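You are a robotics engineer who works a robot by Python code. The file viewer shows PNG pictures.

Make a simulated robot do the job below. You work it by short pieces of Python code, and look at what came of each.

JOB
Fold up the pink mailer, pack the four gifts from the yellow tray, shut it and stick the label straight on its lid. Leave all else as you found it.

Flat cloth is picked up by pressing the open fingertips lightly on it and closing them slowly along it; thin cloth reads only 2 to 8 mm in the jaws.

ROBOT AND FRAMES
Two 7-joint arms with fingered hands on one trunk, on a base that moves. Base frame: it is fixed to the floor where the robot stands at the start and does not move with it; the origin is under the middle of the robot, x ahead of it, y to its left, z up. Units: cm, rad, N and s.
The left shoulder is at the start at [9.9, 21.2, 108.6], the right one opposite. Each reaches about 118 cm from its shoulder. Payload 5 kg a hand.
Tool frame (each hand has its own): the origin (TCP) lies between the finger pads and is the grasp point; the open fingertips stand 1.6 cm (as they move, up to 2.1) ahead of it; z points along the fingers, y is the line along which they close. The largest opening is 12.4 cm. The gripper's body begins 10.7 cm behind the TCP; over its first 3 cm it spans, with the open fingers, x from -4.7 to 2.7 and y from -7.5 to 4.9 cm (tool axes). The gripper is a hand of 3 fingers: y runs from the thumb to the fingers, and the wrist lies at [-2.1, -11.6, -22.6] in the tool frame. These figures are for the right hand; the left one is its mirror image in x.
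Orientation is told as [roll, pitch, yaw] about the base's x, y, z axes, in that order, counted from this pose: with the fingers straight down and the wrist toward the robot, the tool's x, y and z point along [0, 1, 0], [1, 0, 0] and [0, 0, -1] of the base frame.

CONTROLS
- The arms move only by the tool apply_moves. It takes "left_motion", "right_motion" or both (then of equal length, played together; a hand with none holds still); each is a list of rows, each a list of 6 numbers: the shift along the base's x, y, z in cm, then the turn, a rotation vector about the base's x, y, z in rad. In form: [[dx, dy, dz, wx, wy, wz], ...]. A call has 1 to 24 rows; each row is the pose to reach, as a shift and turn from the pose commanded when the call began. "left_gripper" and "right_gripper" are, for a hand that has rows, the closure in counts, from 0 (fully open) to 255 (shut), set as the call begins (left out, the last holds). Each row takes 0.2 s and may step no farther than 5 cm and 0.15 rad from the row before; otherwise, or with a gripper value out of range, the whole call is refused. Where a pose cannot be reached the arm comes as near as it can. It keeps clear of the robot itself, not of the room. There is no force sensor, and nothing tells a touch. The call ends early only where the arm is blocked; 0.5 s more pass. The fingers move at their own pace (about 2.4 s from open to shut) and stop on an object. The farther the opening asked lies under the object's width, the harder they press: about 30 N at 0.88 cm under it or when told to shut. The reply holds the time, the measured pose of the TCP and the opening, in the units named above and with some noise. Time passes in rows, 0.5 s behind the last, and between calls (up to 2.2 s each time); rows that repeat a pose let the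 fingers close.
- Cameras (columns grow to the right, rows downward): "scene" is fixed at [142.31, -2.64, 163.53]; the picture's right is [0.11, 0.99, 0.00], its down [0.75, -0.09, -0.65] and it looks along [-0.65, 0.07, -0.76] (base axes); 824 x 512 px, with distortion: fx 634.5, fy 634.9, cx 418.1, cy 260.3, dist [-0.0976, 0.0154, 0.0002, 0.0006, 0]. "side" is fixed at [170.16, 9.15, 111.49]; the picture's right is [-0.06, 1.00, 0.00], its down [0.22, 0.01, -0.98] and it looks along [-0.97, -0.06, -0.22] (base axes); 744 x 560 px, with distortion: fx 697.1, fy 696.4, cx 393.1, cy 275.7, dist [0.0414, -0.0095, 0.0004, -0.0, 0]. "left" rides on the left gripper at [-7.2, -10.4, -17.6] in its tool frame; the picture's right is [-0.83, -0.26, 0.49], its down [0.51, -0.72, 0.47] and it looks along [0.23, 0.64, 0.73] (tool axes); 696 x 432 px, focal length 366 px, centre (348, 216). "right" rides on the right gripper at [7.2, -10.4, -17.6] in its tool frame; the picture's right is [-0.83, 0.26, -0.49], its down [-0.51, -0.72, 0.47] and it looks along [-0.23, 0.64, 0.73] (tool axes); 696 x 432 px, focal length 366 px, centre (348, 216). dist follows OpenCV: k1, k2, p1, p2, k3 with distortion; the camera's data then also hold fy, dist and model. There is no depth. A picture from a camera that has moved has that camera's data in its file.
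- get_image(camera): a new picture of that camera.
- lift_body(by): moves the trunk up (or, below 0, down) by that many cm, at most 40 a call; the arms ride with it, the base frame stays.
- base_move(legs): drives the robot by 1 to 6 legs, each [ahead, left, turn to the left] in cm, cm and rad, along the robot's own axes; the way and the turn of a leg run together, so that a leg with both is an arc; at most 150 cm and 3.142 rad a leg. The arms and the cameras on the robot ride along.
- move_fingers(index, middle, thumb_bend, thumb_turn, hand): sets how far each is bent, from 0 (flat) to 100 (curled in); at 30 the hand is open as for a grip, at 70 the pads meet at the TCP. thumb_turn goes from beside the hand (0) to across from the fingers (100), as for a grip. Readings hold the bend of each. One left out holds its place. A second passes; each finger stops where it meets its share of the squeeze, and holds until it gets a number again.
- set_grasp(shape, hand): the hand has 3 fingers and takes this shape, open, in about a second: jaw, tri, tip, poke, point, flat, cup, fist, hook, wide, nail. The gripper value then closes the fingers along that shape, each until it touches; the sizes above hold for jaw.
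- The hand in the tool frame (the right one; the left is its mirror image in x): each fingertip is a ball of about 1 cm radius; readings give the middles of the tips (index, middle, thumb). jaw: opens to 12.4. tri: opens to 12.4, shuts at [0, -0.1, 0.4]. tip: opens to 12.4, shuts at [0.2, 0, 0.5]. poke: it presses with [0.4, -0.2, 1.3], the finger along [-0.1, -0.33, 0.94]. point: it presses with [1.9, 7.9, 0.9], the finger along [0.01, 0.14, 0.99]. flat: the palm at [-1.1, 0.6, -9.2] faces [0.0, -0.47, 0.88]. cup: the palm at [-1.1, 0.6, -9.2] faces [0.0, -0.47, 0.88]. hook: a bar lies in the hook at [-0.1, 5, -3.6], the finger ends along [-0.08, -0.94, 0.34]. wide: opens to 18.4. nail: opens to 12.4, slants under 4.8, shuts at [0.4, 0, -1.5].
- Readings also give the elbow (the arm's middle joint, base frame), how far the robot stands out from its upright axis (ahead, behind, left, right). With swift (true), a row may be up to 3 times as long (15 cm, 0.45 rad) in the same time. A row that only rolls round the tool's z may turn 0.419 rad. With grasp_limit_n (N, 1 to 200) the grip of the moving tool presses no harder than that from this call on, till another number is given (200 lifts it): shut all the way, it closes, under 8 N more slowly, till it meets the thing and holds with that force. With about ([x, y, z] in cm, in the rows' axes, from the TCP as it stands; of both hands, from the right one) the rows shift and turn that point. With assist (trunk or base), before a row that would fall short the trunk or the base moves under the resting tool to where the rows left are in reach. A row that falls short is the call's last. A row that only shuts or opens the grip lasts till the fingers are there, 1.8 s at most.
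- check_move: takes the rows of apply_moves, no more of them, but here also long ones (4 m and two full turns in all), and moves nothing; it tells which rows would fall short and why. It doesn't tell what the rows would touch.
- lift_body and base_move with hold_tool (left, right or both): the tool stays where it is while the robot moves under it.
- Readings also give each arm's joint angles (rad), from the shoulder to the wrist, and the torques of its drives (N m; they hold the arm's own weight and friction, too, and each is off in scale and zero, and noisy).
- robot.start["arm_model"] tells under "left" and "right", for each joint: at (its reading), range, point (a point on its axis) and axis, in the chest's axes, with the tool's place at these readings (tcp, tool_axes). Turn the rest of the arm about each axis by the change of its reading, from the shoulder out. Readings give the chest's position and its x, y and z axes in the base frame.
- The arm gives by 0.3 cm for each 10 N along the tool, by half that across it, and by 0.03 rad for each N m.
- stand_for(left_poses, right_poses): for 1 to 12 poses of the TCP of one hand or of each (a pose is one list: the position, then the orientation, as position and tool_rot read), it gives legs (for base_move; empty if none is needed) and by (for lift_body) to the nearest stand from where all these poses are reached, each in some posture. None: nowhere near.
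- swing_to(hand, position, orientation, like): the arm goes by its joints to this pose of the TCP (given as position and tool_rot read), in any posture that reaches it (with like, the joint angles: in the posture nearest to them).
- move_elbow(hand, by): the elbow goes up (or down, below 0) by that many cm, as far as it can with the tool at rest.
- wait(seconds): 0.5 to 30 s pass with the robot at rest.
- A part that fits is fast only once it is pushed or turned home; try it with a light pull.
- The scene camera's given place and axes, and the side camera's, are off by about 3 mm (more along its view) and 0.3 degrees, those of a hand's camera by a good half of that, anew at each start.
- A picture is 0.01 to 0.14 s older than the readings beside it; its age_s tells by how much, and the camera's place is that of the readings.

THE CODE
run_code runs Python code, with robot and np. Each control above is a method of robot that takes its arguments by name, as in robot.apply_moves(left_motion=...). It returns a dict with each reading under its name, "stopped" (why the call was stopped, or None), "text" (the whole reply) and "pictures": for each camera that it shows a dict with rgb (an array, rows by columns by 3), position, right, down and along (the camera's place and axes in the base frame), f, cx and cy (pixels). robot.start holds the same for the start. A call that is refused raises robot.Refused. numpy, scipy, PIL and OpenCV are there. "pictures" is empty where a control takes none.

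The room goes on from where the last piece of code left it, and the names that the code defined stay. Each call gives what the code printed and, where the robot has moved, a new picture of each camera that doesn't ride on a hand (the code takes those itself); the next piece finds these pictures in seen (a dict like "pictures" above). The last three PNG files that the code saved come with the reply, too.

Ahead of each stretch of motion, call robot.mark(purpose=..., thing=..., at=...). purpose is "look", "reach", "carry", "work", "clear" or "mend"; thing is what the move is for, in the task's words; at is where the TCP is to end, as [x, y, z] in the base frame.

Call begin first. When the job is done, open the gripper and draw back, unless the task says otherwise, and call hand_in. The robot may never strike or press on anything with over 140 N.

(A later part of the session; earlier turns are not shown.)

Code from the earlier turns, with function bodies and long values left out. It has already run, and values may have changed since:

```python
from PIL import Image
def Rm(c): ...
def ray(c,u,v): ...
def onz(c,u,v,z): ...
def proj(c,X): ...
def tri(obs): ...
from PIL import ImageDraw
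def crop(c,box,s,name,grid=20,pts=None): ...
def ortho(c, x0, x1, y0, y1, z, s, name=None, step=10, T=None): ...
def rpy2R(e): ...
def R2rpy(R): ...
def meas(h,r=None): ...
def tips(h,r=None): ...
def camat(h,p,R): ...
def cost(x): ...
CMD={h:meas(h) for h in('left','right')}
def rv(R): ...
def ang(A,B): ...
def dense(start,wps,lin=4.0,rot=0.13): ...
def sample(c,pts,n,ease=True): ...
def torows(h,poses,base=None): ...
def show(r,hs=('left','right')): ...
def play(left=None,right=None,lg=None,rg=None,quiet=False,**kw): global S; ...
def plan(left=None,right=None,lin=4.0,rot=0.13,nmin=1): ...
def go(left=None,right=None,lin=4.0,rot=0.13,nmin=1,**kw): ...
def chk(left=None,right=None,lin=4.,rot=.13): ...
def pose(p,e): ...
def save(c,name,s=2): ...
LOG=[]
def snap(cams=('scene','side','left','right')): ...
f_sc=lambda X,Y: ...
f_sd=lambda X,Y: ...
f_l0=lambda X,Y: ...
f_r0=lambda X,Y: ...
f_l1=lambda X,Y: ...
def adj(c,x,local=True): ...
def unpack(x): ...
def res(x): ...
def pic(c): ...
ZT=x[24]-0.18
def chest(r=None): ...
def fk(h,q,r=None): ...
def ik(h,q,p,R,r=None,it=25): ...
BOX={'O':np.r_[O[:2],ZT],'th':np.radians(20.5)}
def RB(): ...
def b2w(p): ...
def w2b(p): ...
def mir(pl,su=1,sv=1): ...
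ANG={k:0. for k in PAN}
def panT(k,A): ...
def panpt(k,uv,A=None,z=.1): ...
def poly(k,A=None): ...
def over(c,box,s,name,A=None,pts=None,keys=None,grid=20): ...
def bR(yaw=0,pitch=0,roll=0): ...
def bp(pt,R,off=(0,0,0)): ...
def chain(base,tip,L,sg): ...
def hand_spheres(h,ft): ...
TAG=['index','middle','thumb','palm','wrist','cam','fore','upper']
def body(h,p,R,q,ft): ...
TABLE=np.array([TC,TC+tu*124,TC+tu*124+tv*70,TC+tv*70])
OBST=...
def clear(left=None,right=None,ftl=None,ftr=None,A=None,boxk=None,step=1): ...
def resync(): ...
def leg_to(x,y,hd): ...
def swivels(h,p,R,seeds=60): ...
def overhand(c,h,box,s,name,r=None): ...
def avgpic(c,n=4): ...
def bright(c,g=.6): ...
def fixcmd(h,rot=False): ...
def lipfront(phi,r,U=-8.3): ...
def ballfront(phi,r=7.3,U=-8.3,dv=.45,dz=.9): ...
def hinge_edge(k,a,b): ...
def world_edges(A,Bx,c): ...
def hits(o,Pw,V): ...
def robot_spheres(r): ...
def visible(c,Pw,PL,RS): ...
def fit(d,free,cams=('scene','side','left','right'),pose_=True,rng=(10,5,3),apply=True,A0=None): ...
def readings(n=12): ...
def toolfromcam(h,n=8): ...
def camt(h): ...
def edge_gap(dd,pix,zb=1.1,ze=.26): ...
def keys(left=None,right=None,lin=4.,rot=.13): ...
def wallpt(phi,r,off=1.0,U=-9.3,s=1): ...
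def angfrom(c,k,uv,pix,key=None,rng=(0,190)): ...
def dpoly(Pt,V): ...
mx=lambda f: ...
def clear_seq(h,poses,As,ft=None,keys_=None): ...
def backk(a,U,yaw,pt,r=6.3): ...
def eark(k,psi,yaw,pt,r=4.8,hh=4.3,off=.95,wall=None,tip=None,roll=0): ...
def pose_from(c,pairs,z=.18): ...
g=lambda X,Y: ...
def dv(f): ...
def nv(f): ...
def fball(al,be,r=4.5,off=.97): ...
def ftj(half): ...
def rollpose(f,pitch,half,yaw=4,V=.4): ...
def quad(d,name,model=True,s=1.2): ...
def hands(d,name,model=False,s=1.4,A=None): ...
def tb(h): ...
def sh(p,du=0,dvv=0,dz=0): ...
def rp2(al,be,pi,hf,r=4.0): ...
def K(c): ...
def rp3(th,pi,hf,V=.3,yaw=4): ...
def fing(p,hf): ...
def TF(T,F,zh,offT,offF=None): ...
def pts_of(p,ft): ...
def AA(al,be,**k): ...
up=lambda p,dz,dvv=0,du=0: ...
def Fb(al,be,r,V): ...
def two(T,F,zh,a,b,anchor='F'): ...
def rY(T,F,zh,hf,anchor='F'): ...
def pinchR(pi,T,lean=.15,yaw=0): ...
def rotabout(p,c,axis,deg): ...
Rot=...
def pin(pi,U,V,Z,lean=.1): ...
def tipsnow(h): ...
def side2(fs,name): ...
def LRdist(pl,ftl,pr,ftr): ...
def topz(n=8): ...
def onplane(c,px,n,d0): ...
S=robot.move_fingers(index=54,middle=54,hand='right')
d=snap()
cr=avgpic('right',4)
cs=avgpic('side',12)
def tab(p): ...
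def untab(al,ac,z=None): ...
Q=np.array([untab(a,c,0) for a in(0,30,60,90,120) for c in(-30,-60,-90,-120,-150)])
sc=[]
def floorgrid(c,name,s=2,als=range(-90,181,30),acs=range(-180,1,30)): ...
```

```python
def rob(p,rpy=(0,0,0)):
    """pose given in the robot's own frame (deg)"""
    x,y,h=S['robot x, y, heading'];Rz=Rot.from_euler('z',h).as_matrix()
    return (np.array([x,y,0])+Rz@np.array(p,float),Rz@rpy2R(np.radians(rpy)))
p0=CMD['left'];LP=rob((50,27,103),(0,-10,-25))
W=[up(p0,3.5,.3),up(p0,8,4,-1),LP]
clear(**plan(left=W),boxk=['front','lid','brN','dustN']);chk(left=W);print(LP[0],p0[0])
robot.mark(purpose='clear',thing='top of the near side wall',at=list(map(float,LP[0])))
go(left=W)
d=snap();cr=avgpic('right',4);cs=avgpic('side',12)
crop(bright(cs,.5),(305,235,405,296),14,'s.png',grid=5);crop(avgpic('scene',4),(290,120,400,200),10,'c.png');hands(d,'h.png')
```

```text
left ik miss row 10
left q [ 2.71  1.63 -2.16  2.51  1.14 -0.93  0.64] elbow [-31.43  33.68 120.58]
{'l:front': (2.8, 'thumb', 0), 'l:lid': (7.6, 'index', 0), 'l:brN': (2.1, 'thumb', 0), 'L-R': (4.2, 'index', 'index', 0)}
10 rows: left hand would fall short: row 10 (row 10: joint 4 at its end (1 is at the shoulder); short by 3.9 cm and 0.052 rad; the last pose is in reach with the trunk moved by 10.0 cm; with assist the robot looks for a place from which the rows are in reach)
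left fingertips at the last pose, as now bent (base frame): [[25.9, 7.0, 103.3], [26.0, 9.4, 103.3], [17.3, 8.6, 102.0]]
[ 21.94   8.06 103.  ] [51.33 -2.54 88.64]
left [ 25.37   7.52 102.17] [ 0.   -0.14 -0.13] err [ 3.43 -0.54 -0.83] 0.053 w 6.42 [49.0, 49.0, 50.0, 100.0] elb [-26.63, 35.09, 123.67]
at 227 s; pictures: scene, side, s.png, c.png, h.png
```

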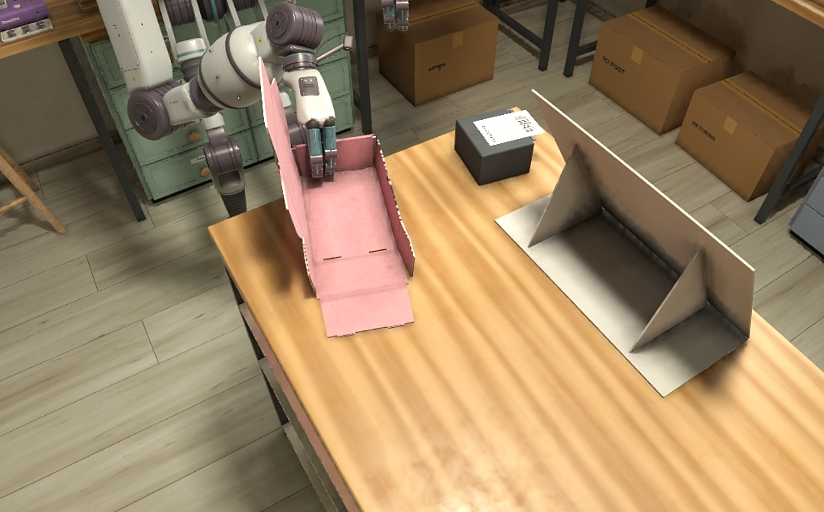

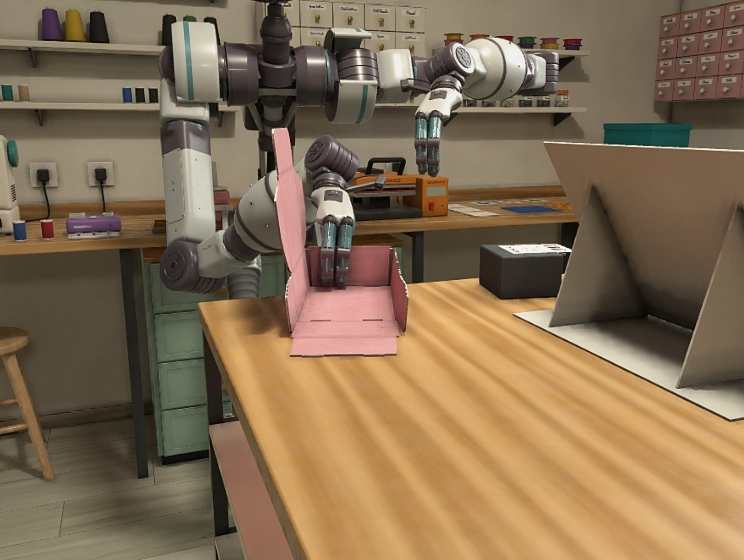

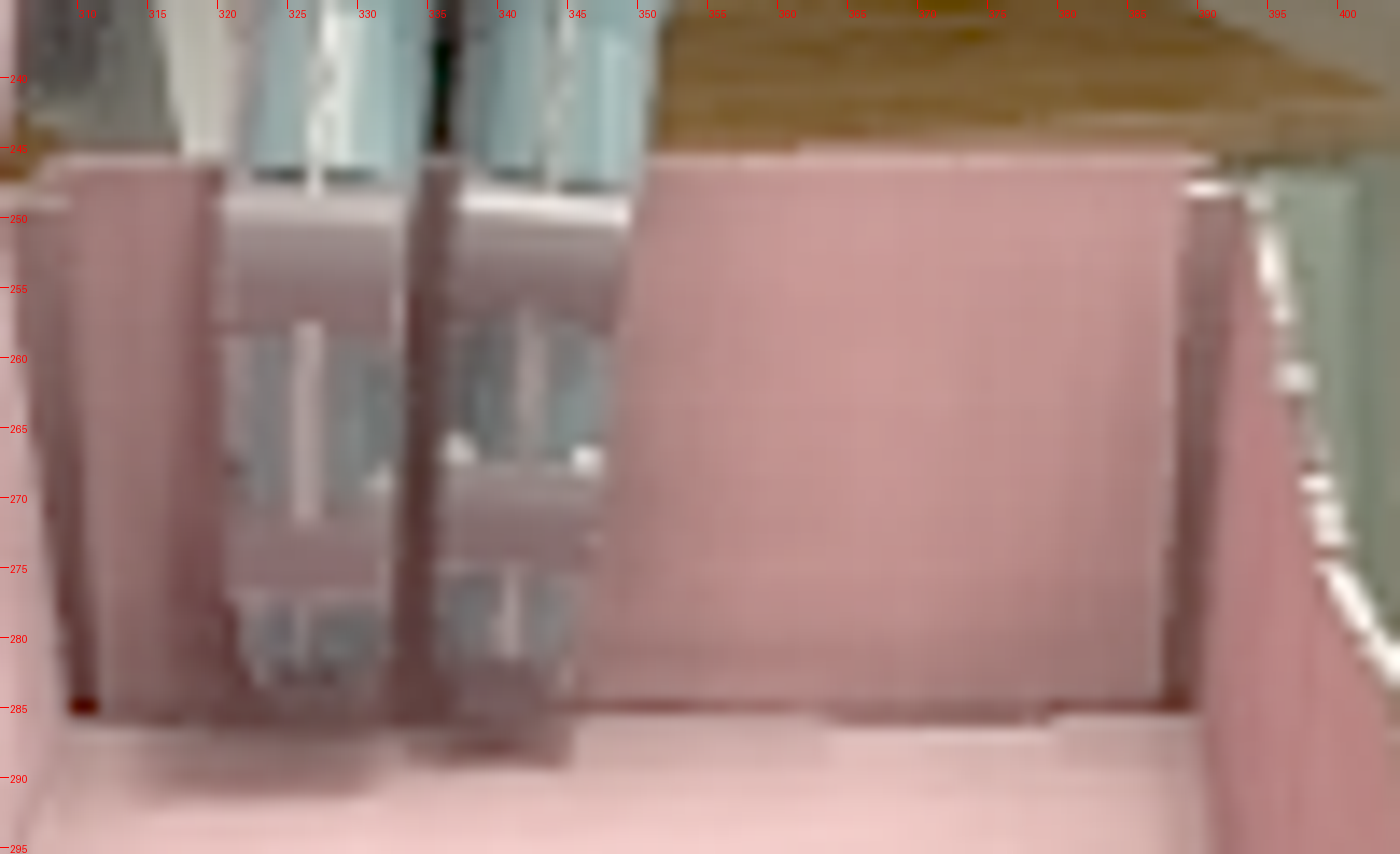

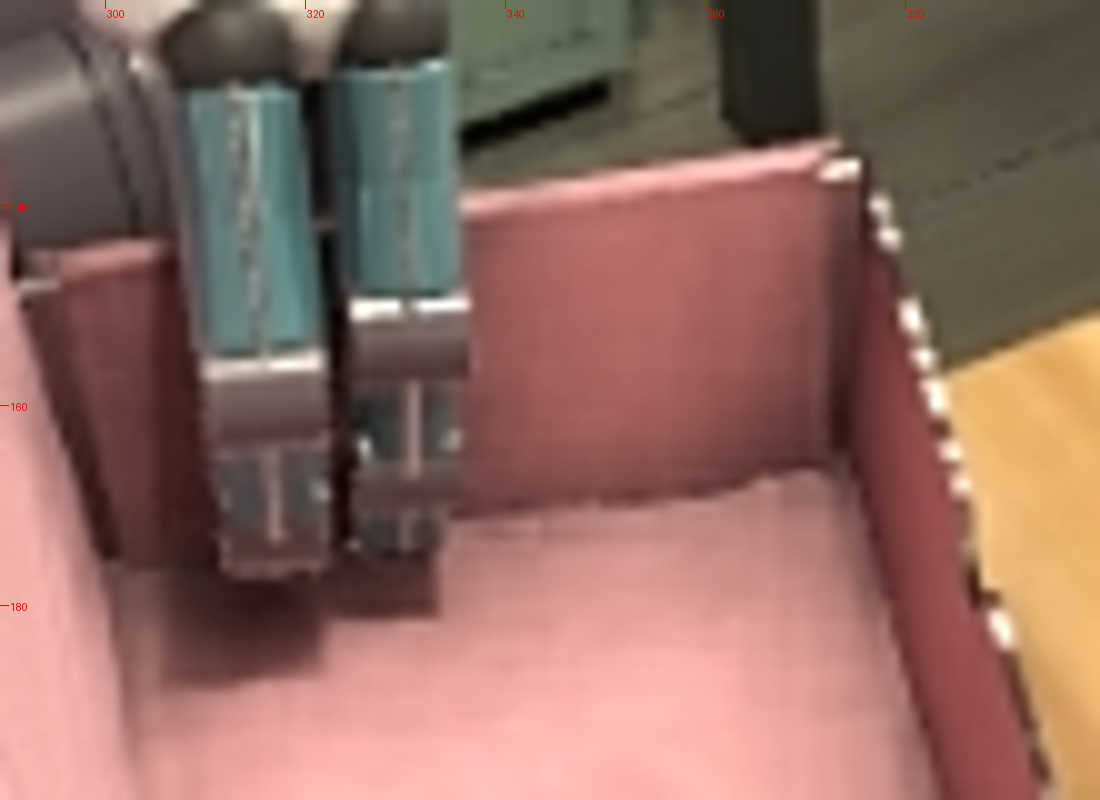

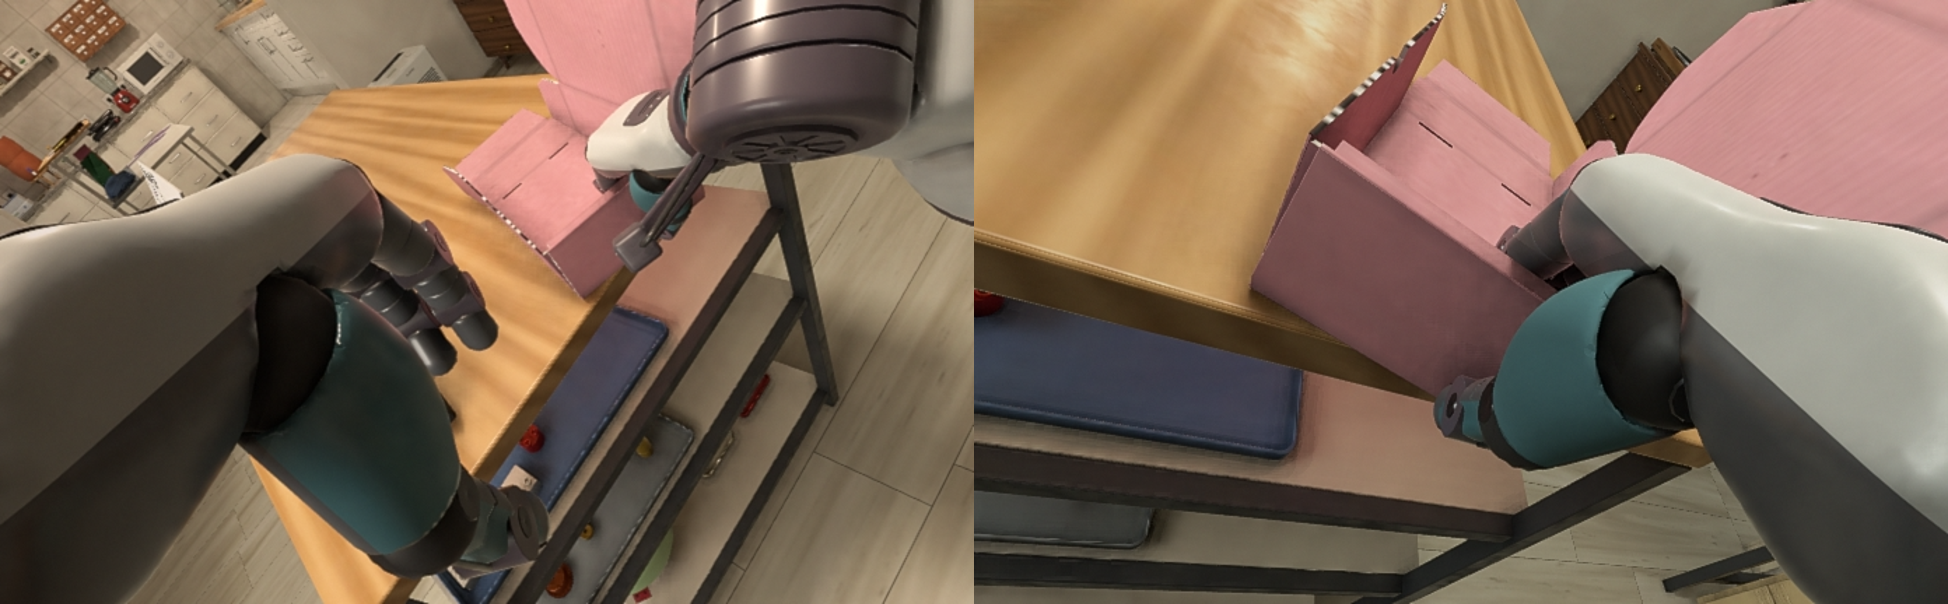

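```python
fixcmd('left',True)
ANG.update(outN=90,brN=92,inN=87,efN=90,ebN=90)
fit(d,['front','back','lid'],rng=(14,8,4,3),A0={**ANG,'front':85,'back':83})
print(tipsnow('right'),tb('right'),S['right_bend'],BOX)
over(avgpic('scene',4),(250,110,430,350),5,'c.png',keys=['base','inN','front','back','outF','inF'],pts=[b2w(t) for t in tipsnow('right')])
```

```text
fit n 1676 med 0.52 shift [ 0.55 -0.62] dth -0.51 {'front': (np.float64(84.7), np.float64(0.1)), 'back': (np.float64(85.1), np.float64(0.2)), 'lid': (np.float64(-1.5), np.float64(0.3))}
[[ -9.76  -1.52   1.9 ]
 [ -9.7   -3.94   2.1 ]
 [-12.85  -2.31   1.7 ]] [[ -9.5   -1.65   1.72]
 [ -9.43  -4.06   1.93]
 [-12.64  -2.4    1.45]] [54.0, 54.0, 73.0, 100.0] {'O': array([58.66, -5.32, 82.1 ]), 'th': np.float64(0.09943703286387291)}
at 227 s; pictures: scene, side, c.png
```

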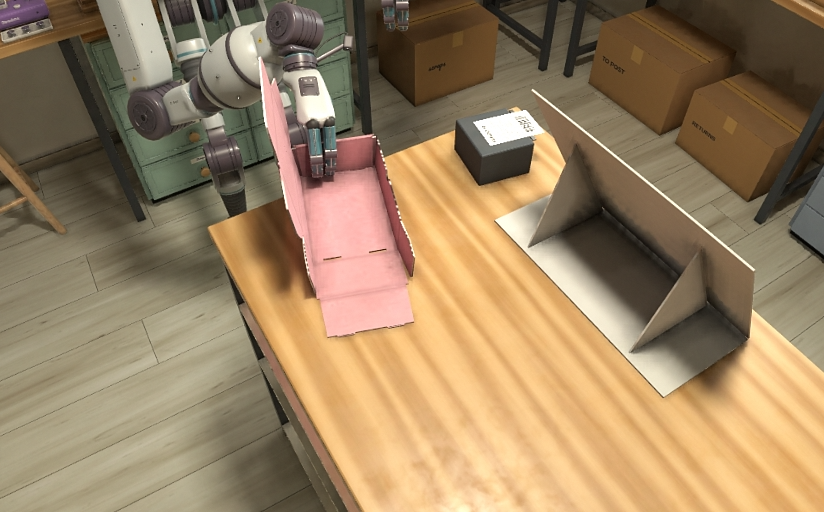

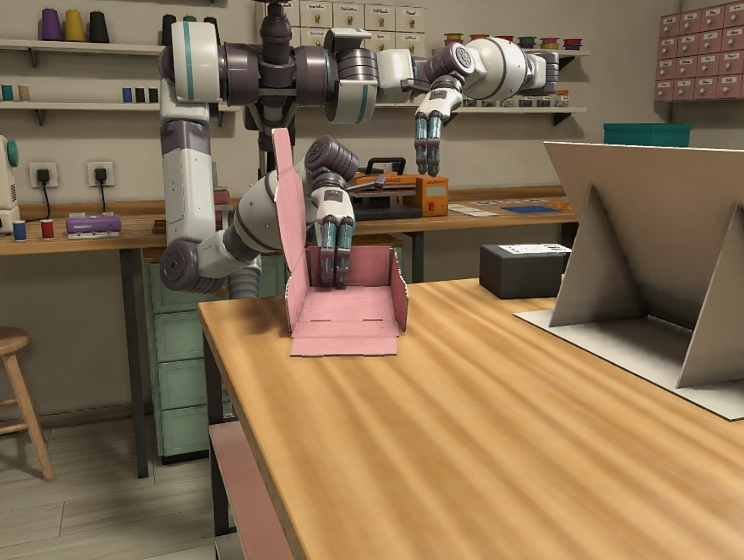

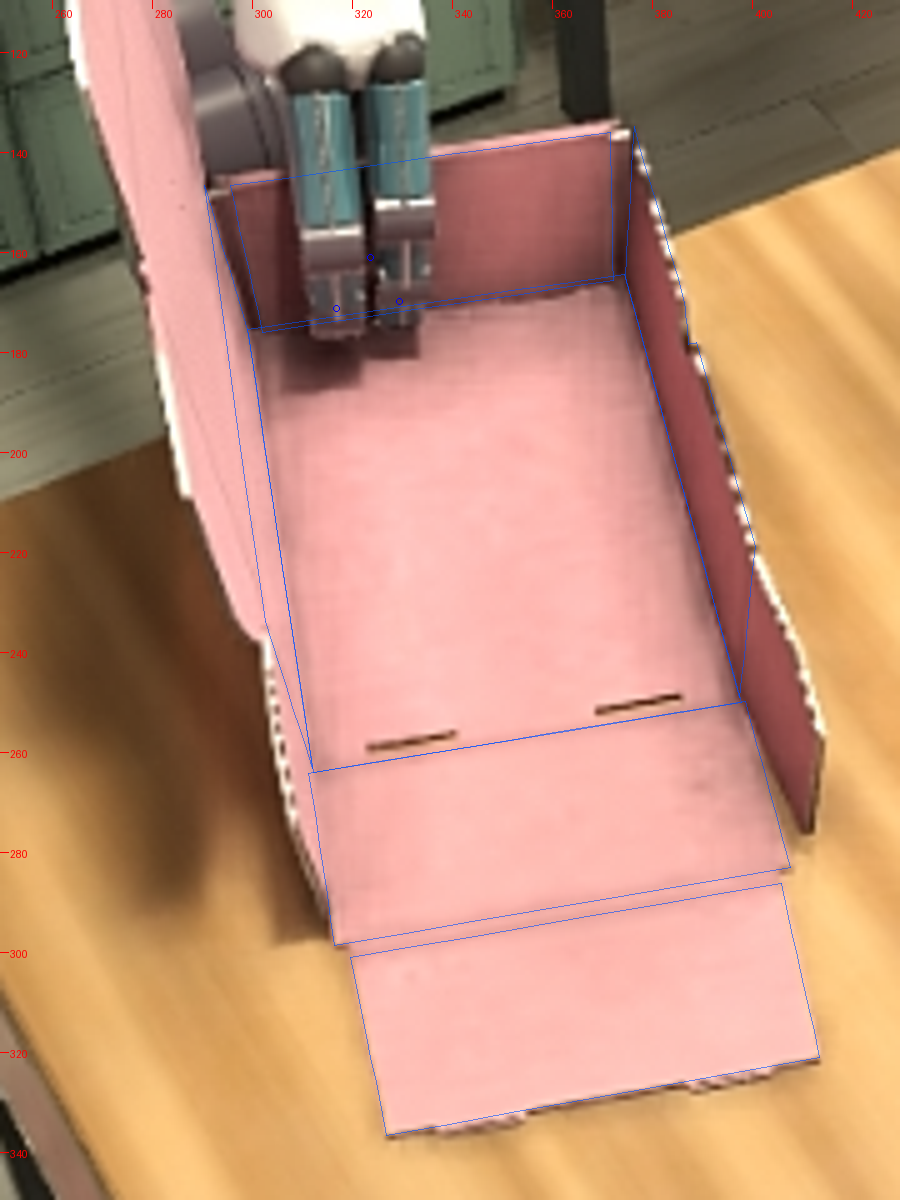

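```python
def boxpose(c,th): return dict(O=np.r_[c,ZT],th=np.radians(th))
def carry(p,B1,B0=None,dz=0):
    B0=B0 or BOX;Rz=Rot.from_euler('z',B1['th']-B0['th']).as_matrix();return (B1['O']+Rz@(p[0]-B0['O'])+[0,0,dz],Rz@p[1])
print(tab(BOX['O']),np.degrees(BOX['th']))
for al,ac,th in((18,13.7,-50),(16,13.7,-45),(14,13.7,-42)):
    B1=boxpose(untab(al,ac),th);Bm=boxpose(untab((al+tab(BOX['O'])[0])/2+2,(ac+tab(BOX['O'])[1])/2),(th+np.degrees(BOX['th']))/2)
    W=[carry(CMD['right'],Bm),carry(CMD['right'],B1)];print(W[-1][0]);chk(right=W)
```

```text
[ 8.62 23.64] 5.6973223104035835
[60.95 -2.09 83.91]
8 rows: every row is in reach
right fingertips at the last pose, as now bent (base frame): [[63.7, -4.0, 84.0], [61.9, -5.6, 84.2], [61.1, -2.1, 83.8]]
[58.44 -3.87 83.91]
7 rows: every row is in reach
right fingertips at the last pose, as now bent (base frame): [[61.4, -5.5, 84.0], [59.7, -7.3, 84.2], [58.6, -3.9, 83.8]]
[56.25 -5.29 83.91]
7 rows: every row is in reach
right fingertips at the last pose, as now bent (base frame): [[59.3, -6.8, 84.0], [57.7, -8.6, 84.2], [56.4, -5.3, 83.8]]
at 227 s; pictures: scene, side
```

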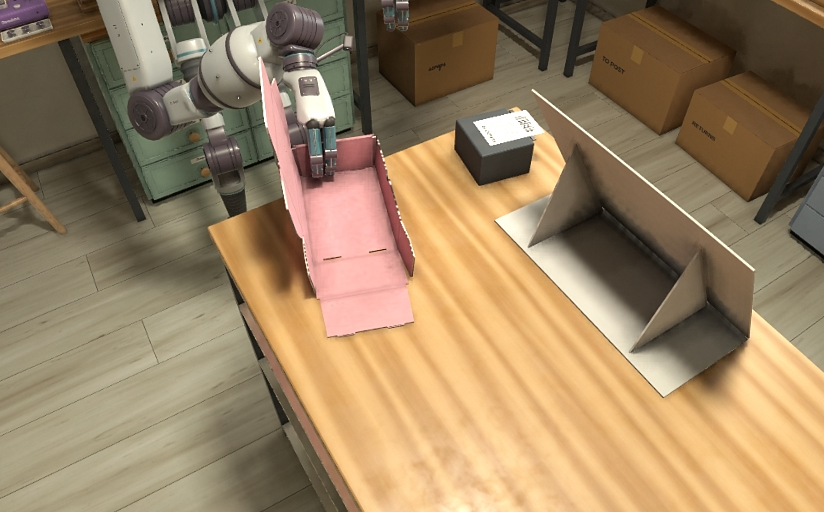

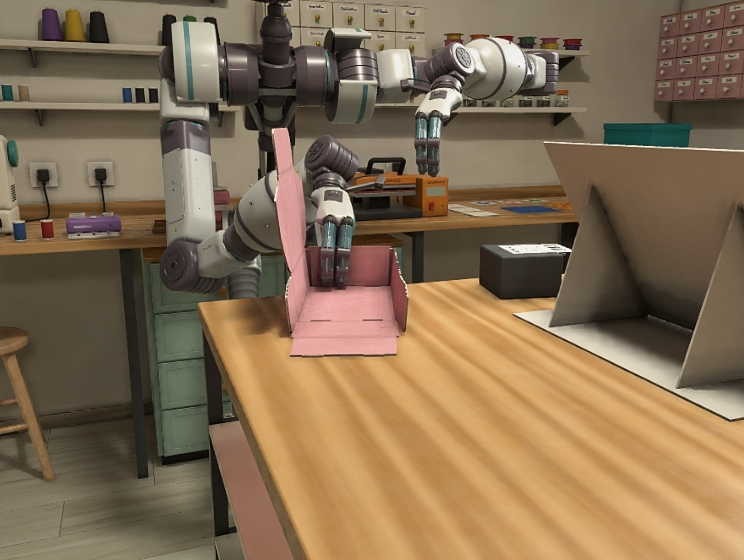

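```python
def dragrows(h,B1,n,bulge=(0,0),dz=0):
    B0=dict(O=BOX['O'].copy(),th=BOX['th']);out=[];Bs=[]
    for i in range(1,n+1):
        s=i/n;s=.5*s+.5*(3*s*s-2*s**3)
        B=dict(O=B0['O']+(B1['O']-B0['O'])*s+np.r_[np.array(bulge)*np.sin(np.pi*s),0],th=B0['th']+(B1['th']-B0['th'])*s);Bs.append(B);out.append(carry(CMD[h],B,B0,dz*min(1,3*np.sin(np.pi*s))))
    return out,Bs
def clear_drag(h,rows,Bs,ft=None,ks=('lid','dustN','dustF','tuck')):
    B0=dict(BOX);q=np.array(S[h+'_joint angles']);hs=hand_spheres(h,ft or S[h+'_fingertips']);best={}
    try:
        for i,(p,B) in enumerate(zip(rows,Bs)):
            BOX.update(B);q,e=ik(h,q,*p);b=body(h,p[0],p[1],q,hs);ob=dict(OBST);ob.update({k:[b2w(poly(k))] for k in ks})
            for k,Vs in ob.items():
                dd=np.min([dpoly(b[:,:3],V) for V in Vs],0)-b[:,3];j=dd.argmin()
                if dd[j]<best.get(k,(12,))[0]: best[k]=(round(float(dd[j]),1),TAG[int(b[j,4])],i)
    finally: BOX.update(B0)
    print(q.round(2),'elbow',fk(h,q)[2][3].round(0),best)
for al,ac,th in((22,13.7,-50),(18,13.7,-50),(18,13.7,-45)):
    B1=boxpose(untab(al,ac),th);rows,Bs=dragrows('right',B1,11);clear_drag('right',rows,Bs)
    print(robot.check_move(right_motion=torows('right',rows))['text'][:200])
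```

```text
[ 1.35 -0.34 -0.43  0.95 -0.76 -1.93  1.47] elbow [ 26. -23.  96.] {'table': (0.7, 'thumb', 2), 'lid': (2.9, 'middle', 10), 'dustN': (2.4, 'palm', 0), 'tuck': (8.7, 'palm', 0), 'disp': (10.4, 'cam', 8), 'board': (11.0, 'cam', 10)}
every row is in reach
right fingertips at the last pose, as now bent (base frame): [[67.3, -2.3, 84.0], [65.6, -3.9, 84.2], [64.7, -0.5, 83.8]]
[ 1.25 -0.31 -0.47  1.13 -0.8  -2.    1.42] elbow [ 24. -25.  92.] {'table': (0.7, 'thumb', 2), 'lid': (2.9, 'middle', 10), 'dustN': (2.4, 'palm', 0), 'tuck': (8.7, 'palm', 0), 'disp': (10.7, 'cam', 8)}
every row is in reach
right fingertips at the last pose, as now bent (base frame): [[63.7, -4.0, 84.0], [61.9, -5.6, 84.2], [61.1, -2.1, 83.8]]
[ 1.2  -0.28 -0.5   1.24 -0.78 -1.98  1.34] elbow [ 24. -27.  90.] {'table': (0.7, 'thumb', 3), 'lid': (2.9, 'middle', 10), 'dustN': (2.4, 'palm', 0), 'tuck': (8.7, 'palm', 0), 'disp': (11.1, 'cam', 8)}
every row is in reach
right fingertips at the last pose, as now bent (base frame): [[63.2, -4.7, 84.0], [61.6, -6.4, 84.2], [60.4, -3.0, 83.8]]
at 227 s; pictures: scene, side
```

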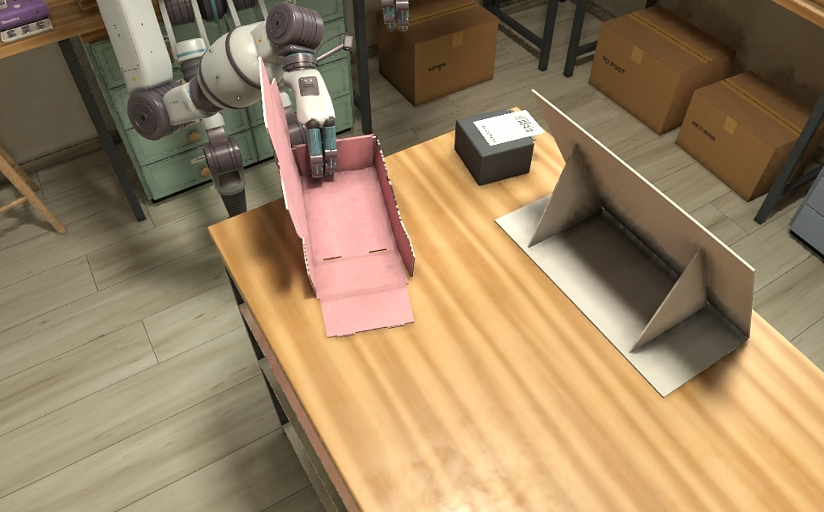

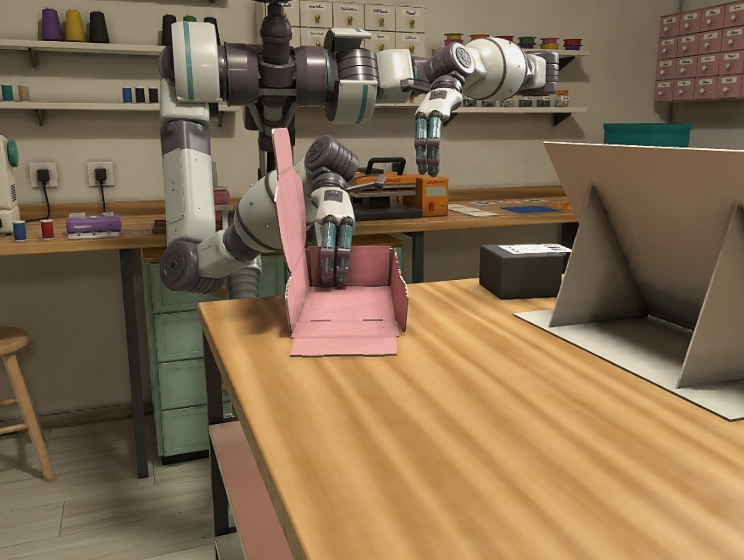

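```python
B1=boxpose(untab(22,13.7),-50);rows,Bs=dragrows('right',B1,13)
rows=[CMD['right']]+[(p[0]+[0,0,min(.3,.1*(i+1))],p[1]) for i,p in enumerate(rows)]
robot.mark(purpose='carry',thing='pink mailer',at=list(map(float,rows[-1][0])))
play(right=rows,rg=255,grasp_limit_n=16)
BOX.update(B1)
d=snap();fit(d,['front','back','lid','inF'],rng=(16,10,5,3))
print(tab(BOX['O']),np.degrees(BOX['th']),tb('right'))
quad(d,'q.png',True,1.1)
```

```text
right [64.28 -0.24 84.06] [-0.04 -0.19 -0.86] err [-0.3   0.18 -0.15] 0.006 w 0.72 [65.0, 63.0, 70.0, 100.0] elb [29.94, -26.24, 96.58]
fit n 993 med 0.62 shift [-1.76  1.01] dth 8.94 {'front': (np.float64(85.6), np.float64(0.2)), 'back': (np.float64(84.8), np.float64(0.3)), 'lid': (np.float64(-1.7), np.float64(0.4)), 'inF': (np.float64(0.3), np.float64(0.2))}
[22.51 15.66] -41.063782123407094 [[-10.18  -1.28   1.74]
 [-10.05  -3.76   1.98]
 [-12.53  -1.9    1.49]]
at 231 s; pictures: scene, side, q.png
```

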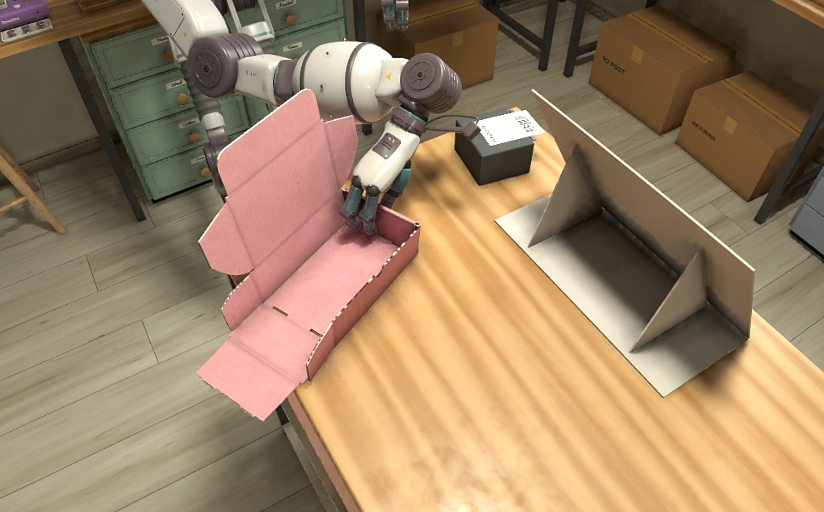

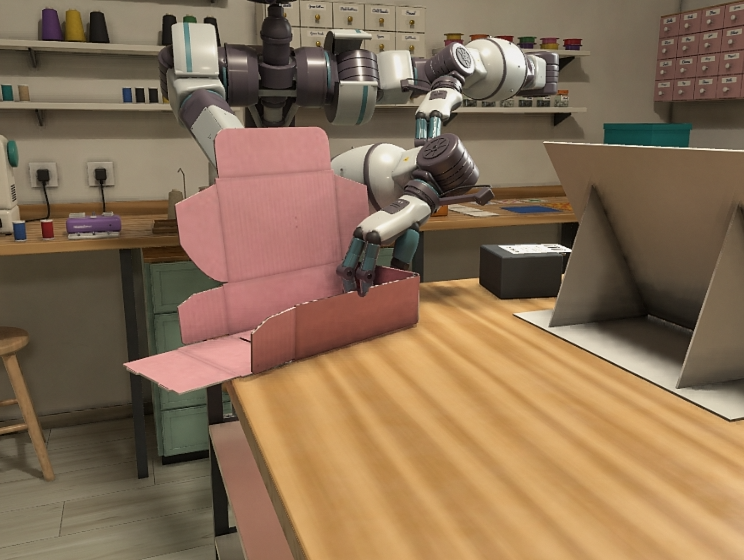

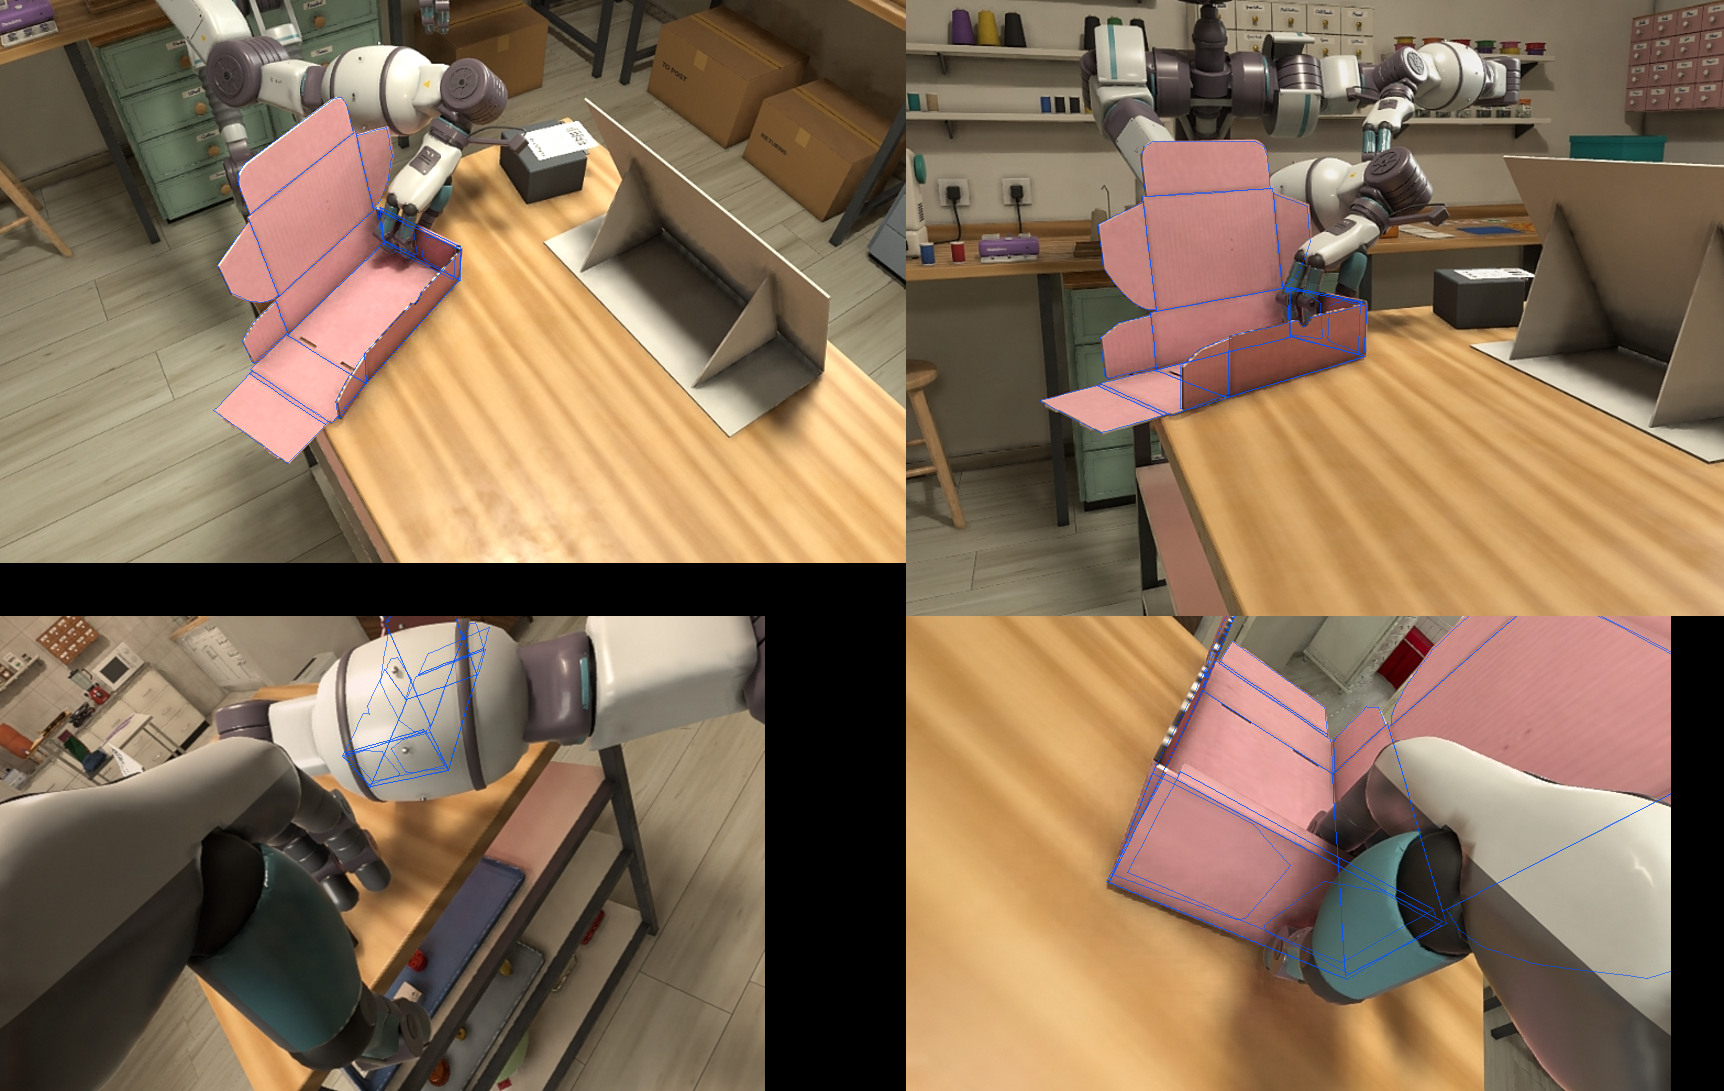

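```python
c=LOG[22]['left']
print('bench leg',tab(onz(c,591.5,198,0)),'drawers',tab(onz(c,606,183,0)),tab(onz(c,695,160,0)))
for z in(75,85,90,95): print(z,tab(onz(c,504,37,z)) if True else 0)
print('cam',tab(c['position']),c['position'][2])
cs=d['scene'];print('stool legs',tab(onz(cs,62,232,0)),'bench leg',tab(onz(cs,141,220,0)),'drawers',tab(onz(cs,152,203,0)),tab(onz(cs,350,130,0)))
print(S['stands out'],S['robot x, y, heading'],tab(S['robot x, y, heading'][:2]))
for i in (21,24,10):
    floorgrid(LOG[i]['left'],'/tmp/g%d.bmp'%i,1.0)
side2(['/tmp/g21.bmp','/tmp/g24.bmp','/tmp/g10.bmp'],'a.png')
```

```text
bench leg [  13.09 -105.36] drawers [   7.73 -114.53] [ -20.62 -113.42]
75 [  17.45 -111.07]
85 [ -4.52 -12.06]
90 [-15.5   37.45]
95 [-26.49  86.95]
cam [-18.6   51.43] 91.41198258478205
stool legs [-114.75  -37.82] bench leg [-104.92  -10.44] drawers [-111.71   -4.33] [-111.15   79.91]
[91.1, 26.5, 76.8, 29.1] [-16.02, -34.22, 0.344] [-71.3   28.59]
at 231 s; pictures: none, as the robot has not moved
```

```python
p0=CMD['right']
RP=rob((52,-33,96),(0,-15,15))
def wp(p,yaw,pitch=0): return (np.array(p,float),rpy2R(np.radians([0,pitch,yaw])))
W=[up(p0,.3,0,.9),up(p0,4,.3,.9),up(p0,8.3,.8,.5),wp((52,3,94),-38,-13),wp((38,-14,96),-8,-14),RP]
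pl=plan(right=W,lin=4.5)
print(len(pl['right']));clear(**pl,ftr=ftj(2.9),boxk=['lid','dustN','tuck','brN','back','front']);chk(right=W)
```

```text
18
right ik miss row 4
right ik miss row 5
right ik miss row 13
right ik miss row 14
right ik miss row 15
right ik miss row 16
right ik miss row 17
right ik miss row 18
right q [ 0.45  0.45  0.45  2.51  0.82 -1.63 -0.01] elbow [  7.38 -72.01  79.8 ]
{'r:board': (7.7, 'cam', 1), 'r:table': (3.9, 'thumb', 0), 'r:lid': (2.7, 'middle', 2), 'r:dustN': (0.0, 'middle', 4), 'r:tuck': (4.6, 'middle', 2), 'r:brN': (2.0, 'thumb', 1), 'r:back': (3.3, 'middle', 0), 'r:front': (7.9, 'index', 0), 'L-R': (-1.9, 'index', 'wrist', 6)}
20 rows: right hand would fall short: row 5, 6, 7, 8, 9, 10, 11, 12, 13, 14, 15, 16, 17, 18, 19, 20 (row 5: joint 2, 6 at its end (1 is at the shoulder); short by 4.0 cm and 0.052 rad; the last pose is in reach with the trunk moved by 5.0 cm; with assist the robot looks for a place from which the rows are in reach)
right fingertips at the last pose, as now bent (base frame): [[44.9, -45.9, 96.0], [46.7, -47.6, 96.1], [43.6, -48.0, 95.6]]
at 231 s; pictures: scene, side
```

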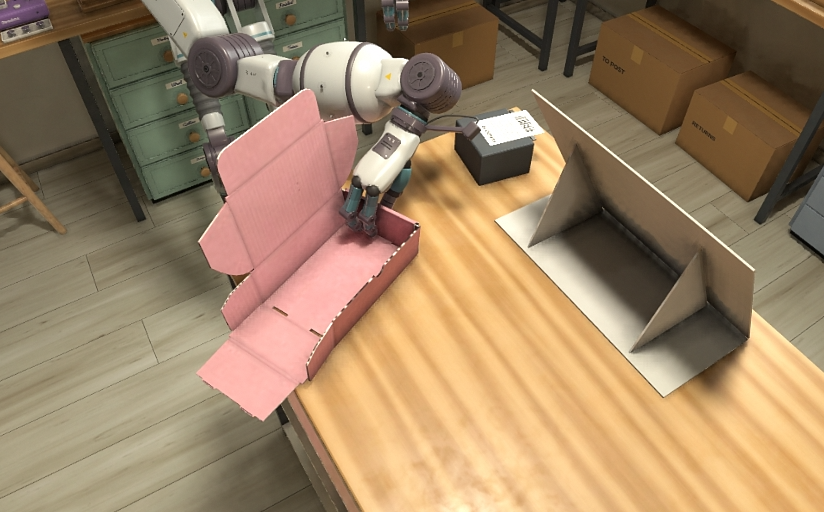

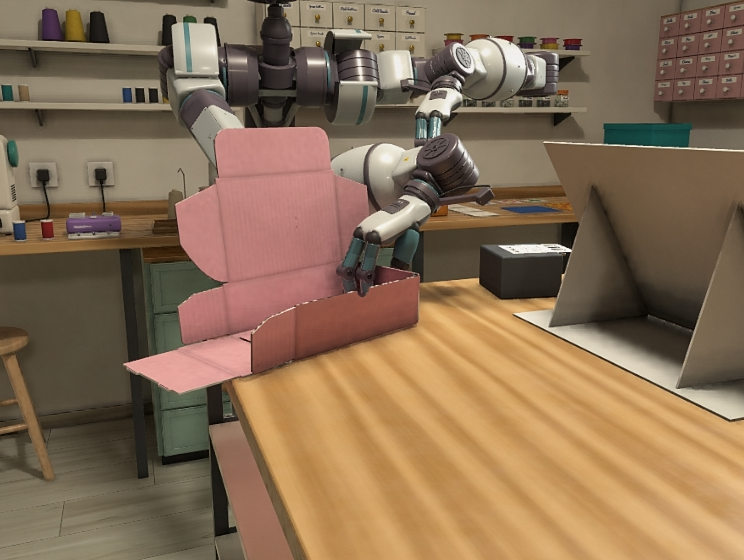

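```python
p0=CMD['right']
RP=rob((47,-30,87),(0,-42,12));LP=rob((45,26,85),(0,-46,-25))
def pit(p,a): return (p[0],p[1]@Rot.from_rotvec([np.radians(a),0,0]).as_matrix())
print(RB().T@pit(p0,-10)[1][:,2],RB().T@p0[1][:,2])
WR=[up(p0,.4,0,.9),up(pit(p0,-3),4,.4,1.0),up(pit(p0,-10),8.3,1,.3),wp((55.5,6,92),-42,-33),wp((45,-2,91),-25,-40),wp((40,-22,89),5,-42),RP]
WL=[rob((52,31,95),(0,-25,-25)),LP]
plR=plan(right=WR,lin=4.5);n=len(plR['right']);rl=plan(left=WL)['left'];rl=rl+[rl[-1]]*(n-len(rl));print(n,len(plan(left=WL)['left']))
clear(right=plR['right'],left=rl,ftr=ftj(2.9),boxk=['lid','dustN','tuck','brN','back','front'])
print(robot.check_move(right_motion=torows('right',plR['right'][:24]),left_motion=torows('left',rl[:24]))['text'])
```

```text
[ 0.35 -0.09 -0.93] [ 0.18 -0.07 -0.98]
18 6
left ik miss row 1
left q [ 1.94  1.62 -2.49  2.45 -1.41 -0.8   2.31] elbow [-32.6   32.98 119.51]
right ik miss row 14
right ik miss row 15
right ik miss row 16
right ik miss row 17
right ik miss row 18
right q [-0.04  1.69 -0.53  2.51 -1.07 -1.06  2.19] elbow [ 19.17 -94.97 124.29]
{'r:board': (6.4, 'cam', 1), 'r:table': (3.8, 'thumb', 0), 'r:lid': (3.5, 'middle', 0), 'r:dustN': (3.0, 'middle', 5), 'r:tuck': (6.4, 'palm', 1), 'r:brN': (1.7, 'thumb', 1), 'r:back': (3.5, 'middle', 0), 'r:front': (7.8, 'index', 0), 'L-R': (2.0, 'middle', 'wrist', 7)}
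left hand would fall short: row 1, 2, 3, 4, 5, 6, 7, 8, 9, 10, 11, 12, 13, 14, 15, 16, 17, 18 (row 1: joint 4 at its end (1 is at the shoulder); short by 3.2 cm and 0.105 rad; another posture of the arm reaches the last pose; with assist the robot looks for a place from which the rows are in reach)
right hand would fall short: row 4, 5, 6, 7, 8, 9, 10, 11, 12, 13, 14, 15, 16, 17, 18 (row 4: the arm would meet the other arm; short by 2.5 cm and 0.052 rad; the last pose is in reach with the trunk moved by 5.0 cm; with assist the robot looks for a place from which the rows are in reach)
left fingertips at the last pose, as now bent (base frame): [[20.6, 4.3, 87.9], [20.8, 6.7, 87.9], [14.7, 5.6, 81.8]]
right fingertips at the last pose, as now bent (base frame): [[39.1, -44.9, 87.8], [40.7, -46.8, 88.1], [38.0, -46.7, 86.4]]
at 231 s; pictures: scene, side
```

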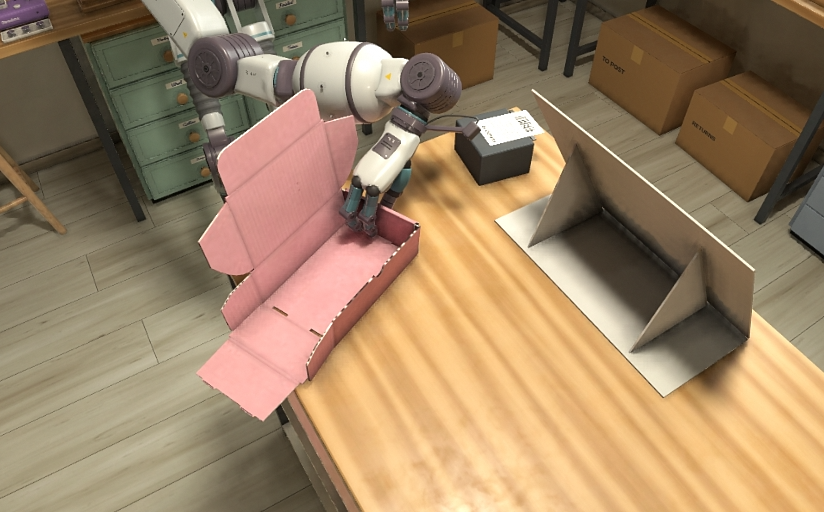

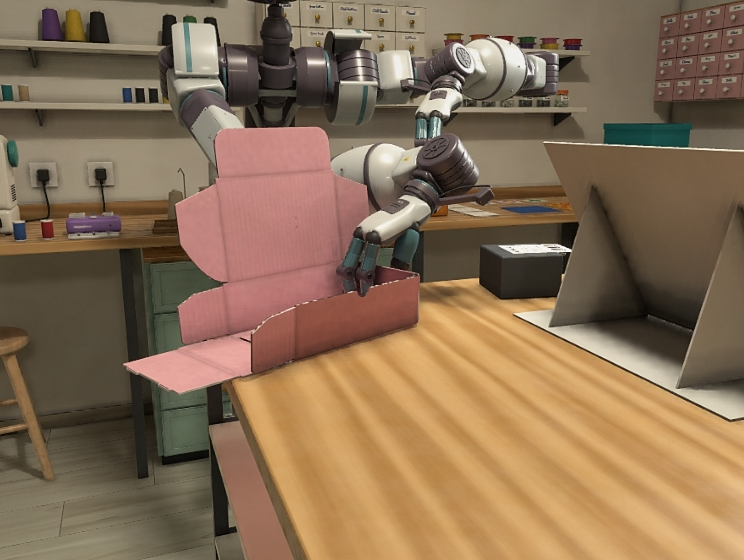

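```python
def torob(p):
    x,y,h=S['robot x, y, heading'];return Rot.from_euler('z',-h).as_matrix()@(np.array(p)-[x,y,0])
for h in('left','right'):
    J=fk(h,np.array(S[h+'_joint angles']))[2];print(h,[torob(j).round(0).tolist() for j in J])
print([j['range'] for j in robot.start['arm_model']['left']['joints']] if 'joints' in robot.start['arm_model']['left'] else robot.start['arm_model']['left'])
```

```text
left [[8.0, 13.0, 122.0], [8.0, 21.0, 122.0], [8.0, 35.0, 123.0], [13.0, 69.0, 124.0], [24.0, 59.0, 123.0], [41.0, 34.0, 123.0], [44.0, 32.0, 119.0]]
right [[8.0, -13.0, 122.0], [8.0, -21.0, 122.0], [19.0, -18.0, 114.0], [46.0, -8.0, 97.0], [58.0, 0.0, 97.0], [80.0, 19.0, 104.0], [82.0, 15.0, 101.0]]
{'at': [1.89002, 0.84177, -0.4955, 1.74009, 1.01753, -1.88094, 0.47874], 'range': [[-1.15192, 2.96706], [-0.40143, 2.56563], [-2.56563, 2.56563], [0.03491, 2.51327], [-2.86234, 2.86234], [-2.00713, 2.00713], [-3.00197, 3.00197]], 'point': [[2.0, 12.79, 0.0], [2.0, 21.17, 0.0], [11.08, 31.88, 3.0], [32.48, 55.71, 13.4], [34.09, 51.97, 27.4], [32.68, 38.82, 54.36], [37.95, 38.82, 52.76]], 'axis': [[0.0, -1.0, 0.0], [-0.3138, 0.0, 0.9495], [-0.6326, -0.7458, -0.2091], [0.7721, -0.5861, -0.2455], [0.0469, 0.4379, -0.8978], [-0.1335, -0.888, -0.4401], [-0.957, 0.0001, 0.29]], 'slides': [False, False, False, False, False, False, False], 'tcp': [55.34, 36.68, 42.98], 'tool_axes': [[-0.0002, 1.0, -0.001], [0.8076, 0.0007, 0.5898], [0.5898, -0.0007, -0.8076]]}
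at 231 s; pictures: none, as the robot has not moved
```

```python
LP=rob((51,31,80),(0,-40,-25))
qL,e=ik('left',[0.9,0.98,-1.1,2.25,-.57,-.76,1.46],*LP);print(qL,e,torob(fk('left',qL)[2][3]))
for o in swivels('left',*LP,seeds=25)[:8]: print(round(o[0],2),o[1].round(2),torob(b2w(o[2])).round(0))
q0=np.array(S['left_joint angles']);print(q0)
for t in np.linspace(0,1,7):
    p_,R_,J,_=fk('left',q0+(qL-q0)*t);print(torob(p_).round(0),torob(J[3]).round(0))
```

```text
[ 0.48  1.56 -0.93  2.27 -1.34 -0.64  2.41] 6.882395377576171e-05 [  9.49  68.77 118.79]
0.24 [-0.3   1.1   0.11  2.27  1.99  0.16 -1.13] [ -5.  64. 105.]
0.24 [-0.09  0.45  0.35  2.27  1.34 -0.56 -0.79] [-13.  43.  85.]
0.24 [-0.09  0.44  0.35  2.27  1.34 -0.58 -0.8 ] [-13.  42.  85.]
0.24 [-0.33  1.23  0.06  2.27  1.84  0.29 -0.93] [ -2.  66. 109.]
0.24 [-0.14  0.58  0.29  2.27  1.34 -0.41 -0.72] [-13.  48.  89.]
0.24 [ 1.7   1.56 -2.16  2.27 -1.34 -0.65  2.42] [ 10.  69. 119.]
0.24 [ 0.01  0.22  0.45  2.27  1.32 -0.82 -0.89] [-11.  33.  80.]
0.24 [-0.3   1.12  0.1   2.27 -1.19 -0.18  2.06] [ -5.  64. 106.]
[ 2.5   1.51 -2.    2.51  1.13 -0.9   0.68]
[ 53.  25. 102.] [ 13.  69. 124.]
[58. 29. 98.] [ 13.  69. 122.]
[61. 32. 95.] [ 13.  69. 121.]
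[62. 34. 92.] [ 12.  69. 120.]
[60. 34. 89.] [ 11.  69. 119.]
[57. 33. 85.] [ 10.  69. 119.]
[51. 31. 80.] [  9.  69. 119.]
at 231 s; pictures: none, as the robot has not moved
```

```python
qL,e=ik('left',[-.12,.55,.3,2.27,1.34,-.45,-.75],*LP);print(qL,e)
for t in np.linspace(0,1,9):
    p_,R_,J,_=fk('left',q0+(qL-q0)*t);print(torob(p_).round(0),torob(J[3]).round(0),tab(p_).round(0))
def R2rpy(R):
    R0=rpy2R([0,0,0]);return Rot.from_matrix(R@R0.T).as_euler('xyz')
print(R2rpy(LP[1]),np.abs(rpy2R(R2rpy(LP[1]))-LP[1]).max())
```

```text
[-0.13  0.55  0.31  2.27  1.34 -0.45 -0.74] 5.700832801527879e-05
[ 53.  25. 102.] [ 13.  69. 124.] [-16.  49.]
[ 54.  20. 101.] [ 19.  67. 123.] [-16.  44.]
[54. 13. 99.] [ 25.  66. 119.] [-17.  37.]
[53.  7. 98.] [ 27.  63. 112.] [-18.  31.]
[53.  3. 98.] [ 26.  61. 103.] [-18.  27.]
[55.  2. 98.] [21. 58. 95.] [-16.  26.]
[57.  7. 95.] [12. 54. 88.] [-14.  31.]
[57. 17. 88.] [-0. 51. 85.] [-13.  40.]
[51. 31. 80.] [-13.  47.  88.] [-18.  55.]
[ 0.   -0.7  -0.09] 2.220446049250313e-16
at 231 s; pictures: none, as the robot has not moved
```

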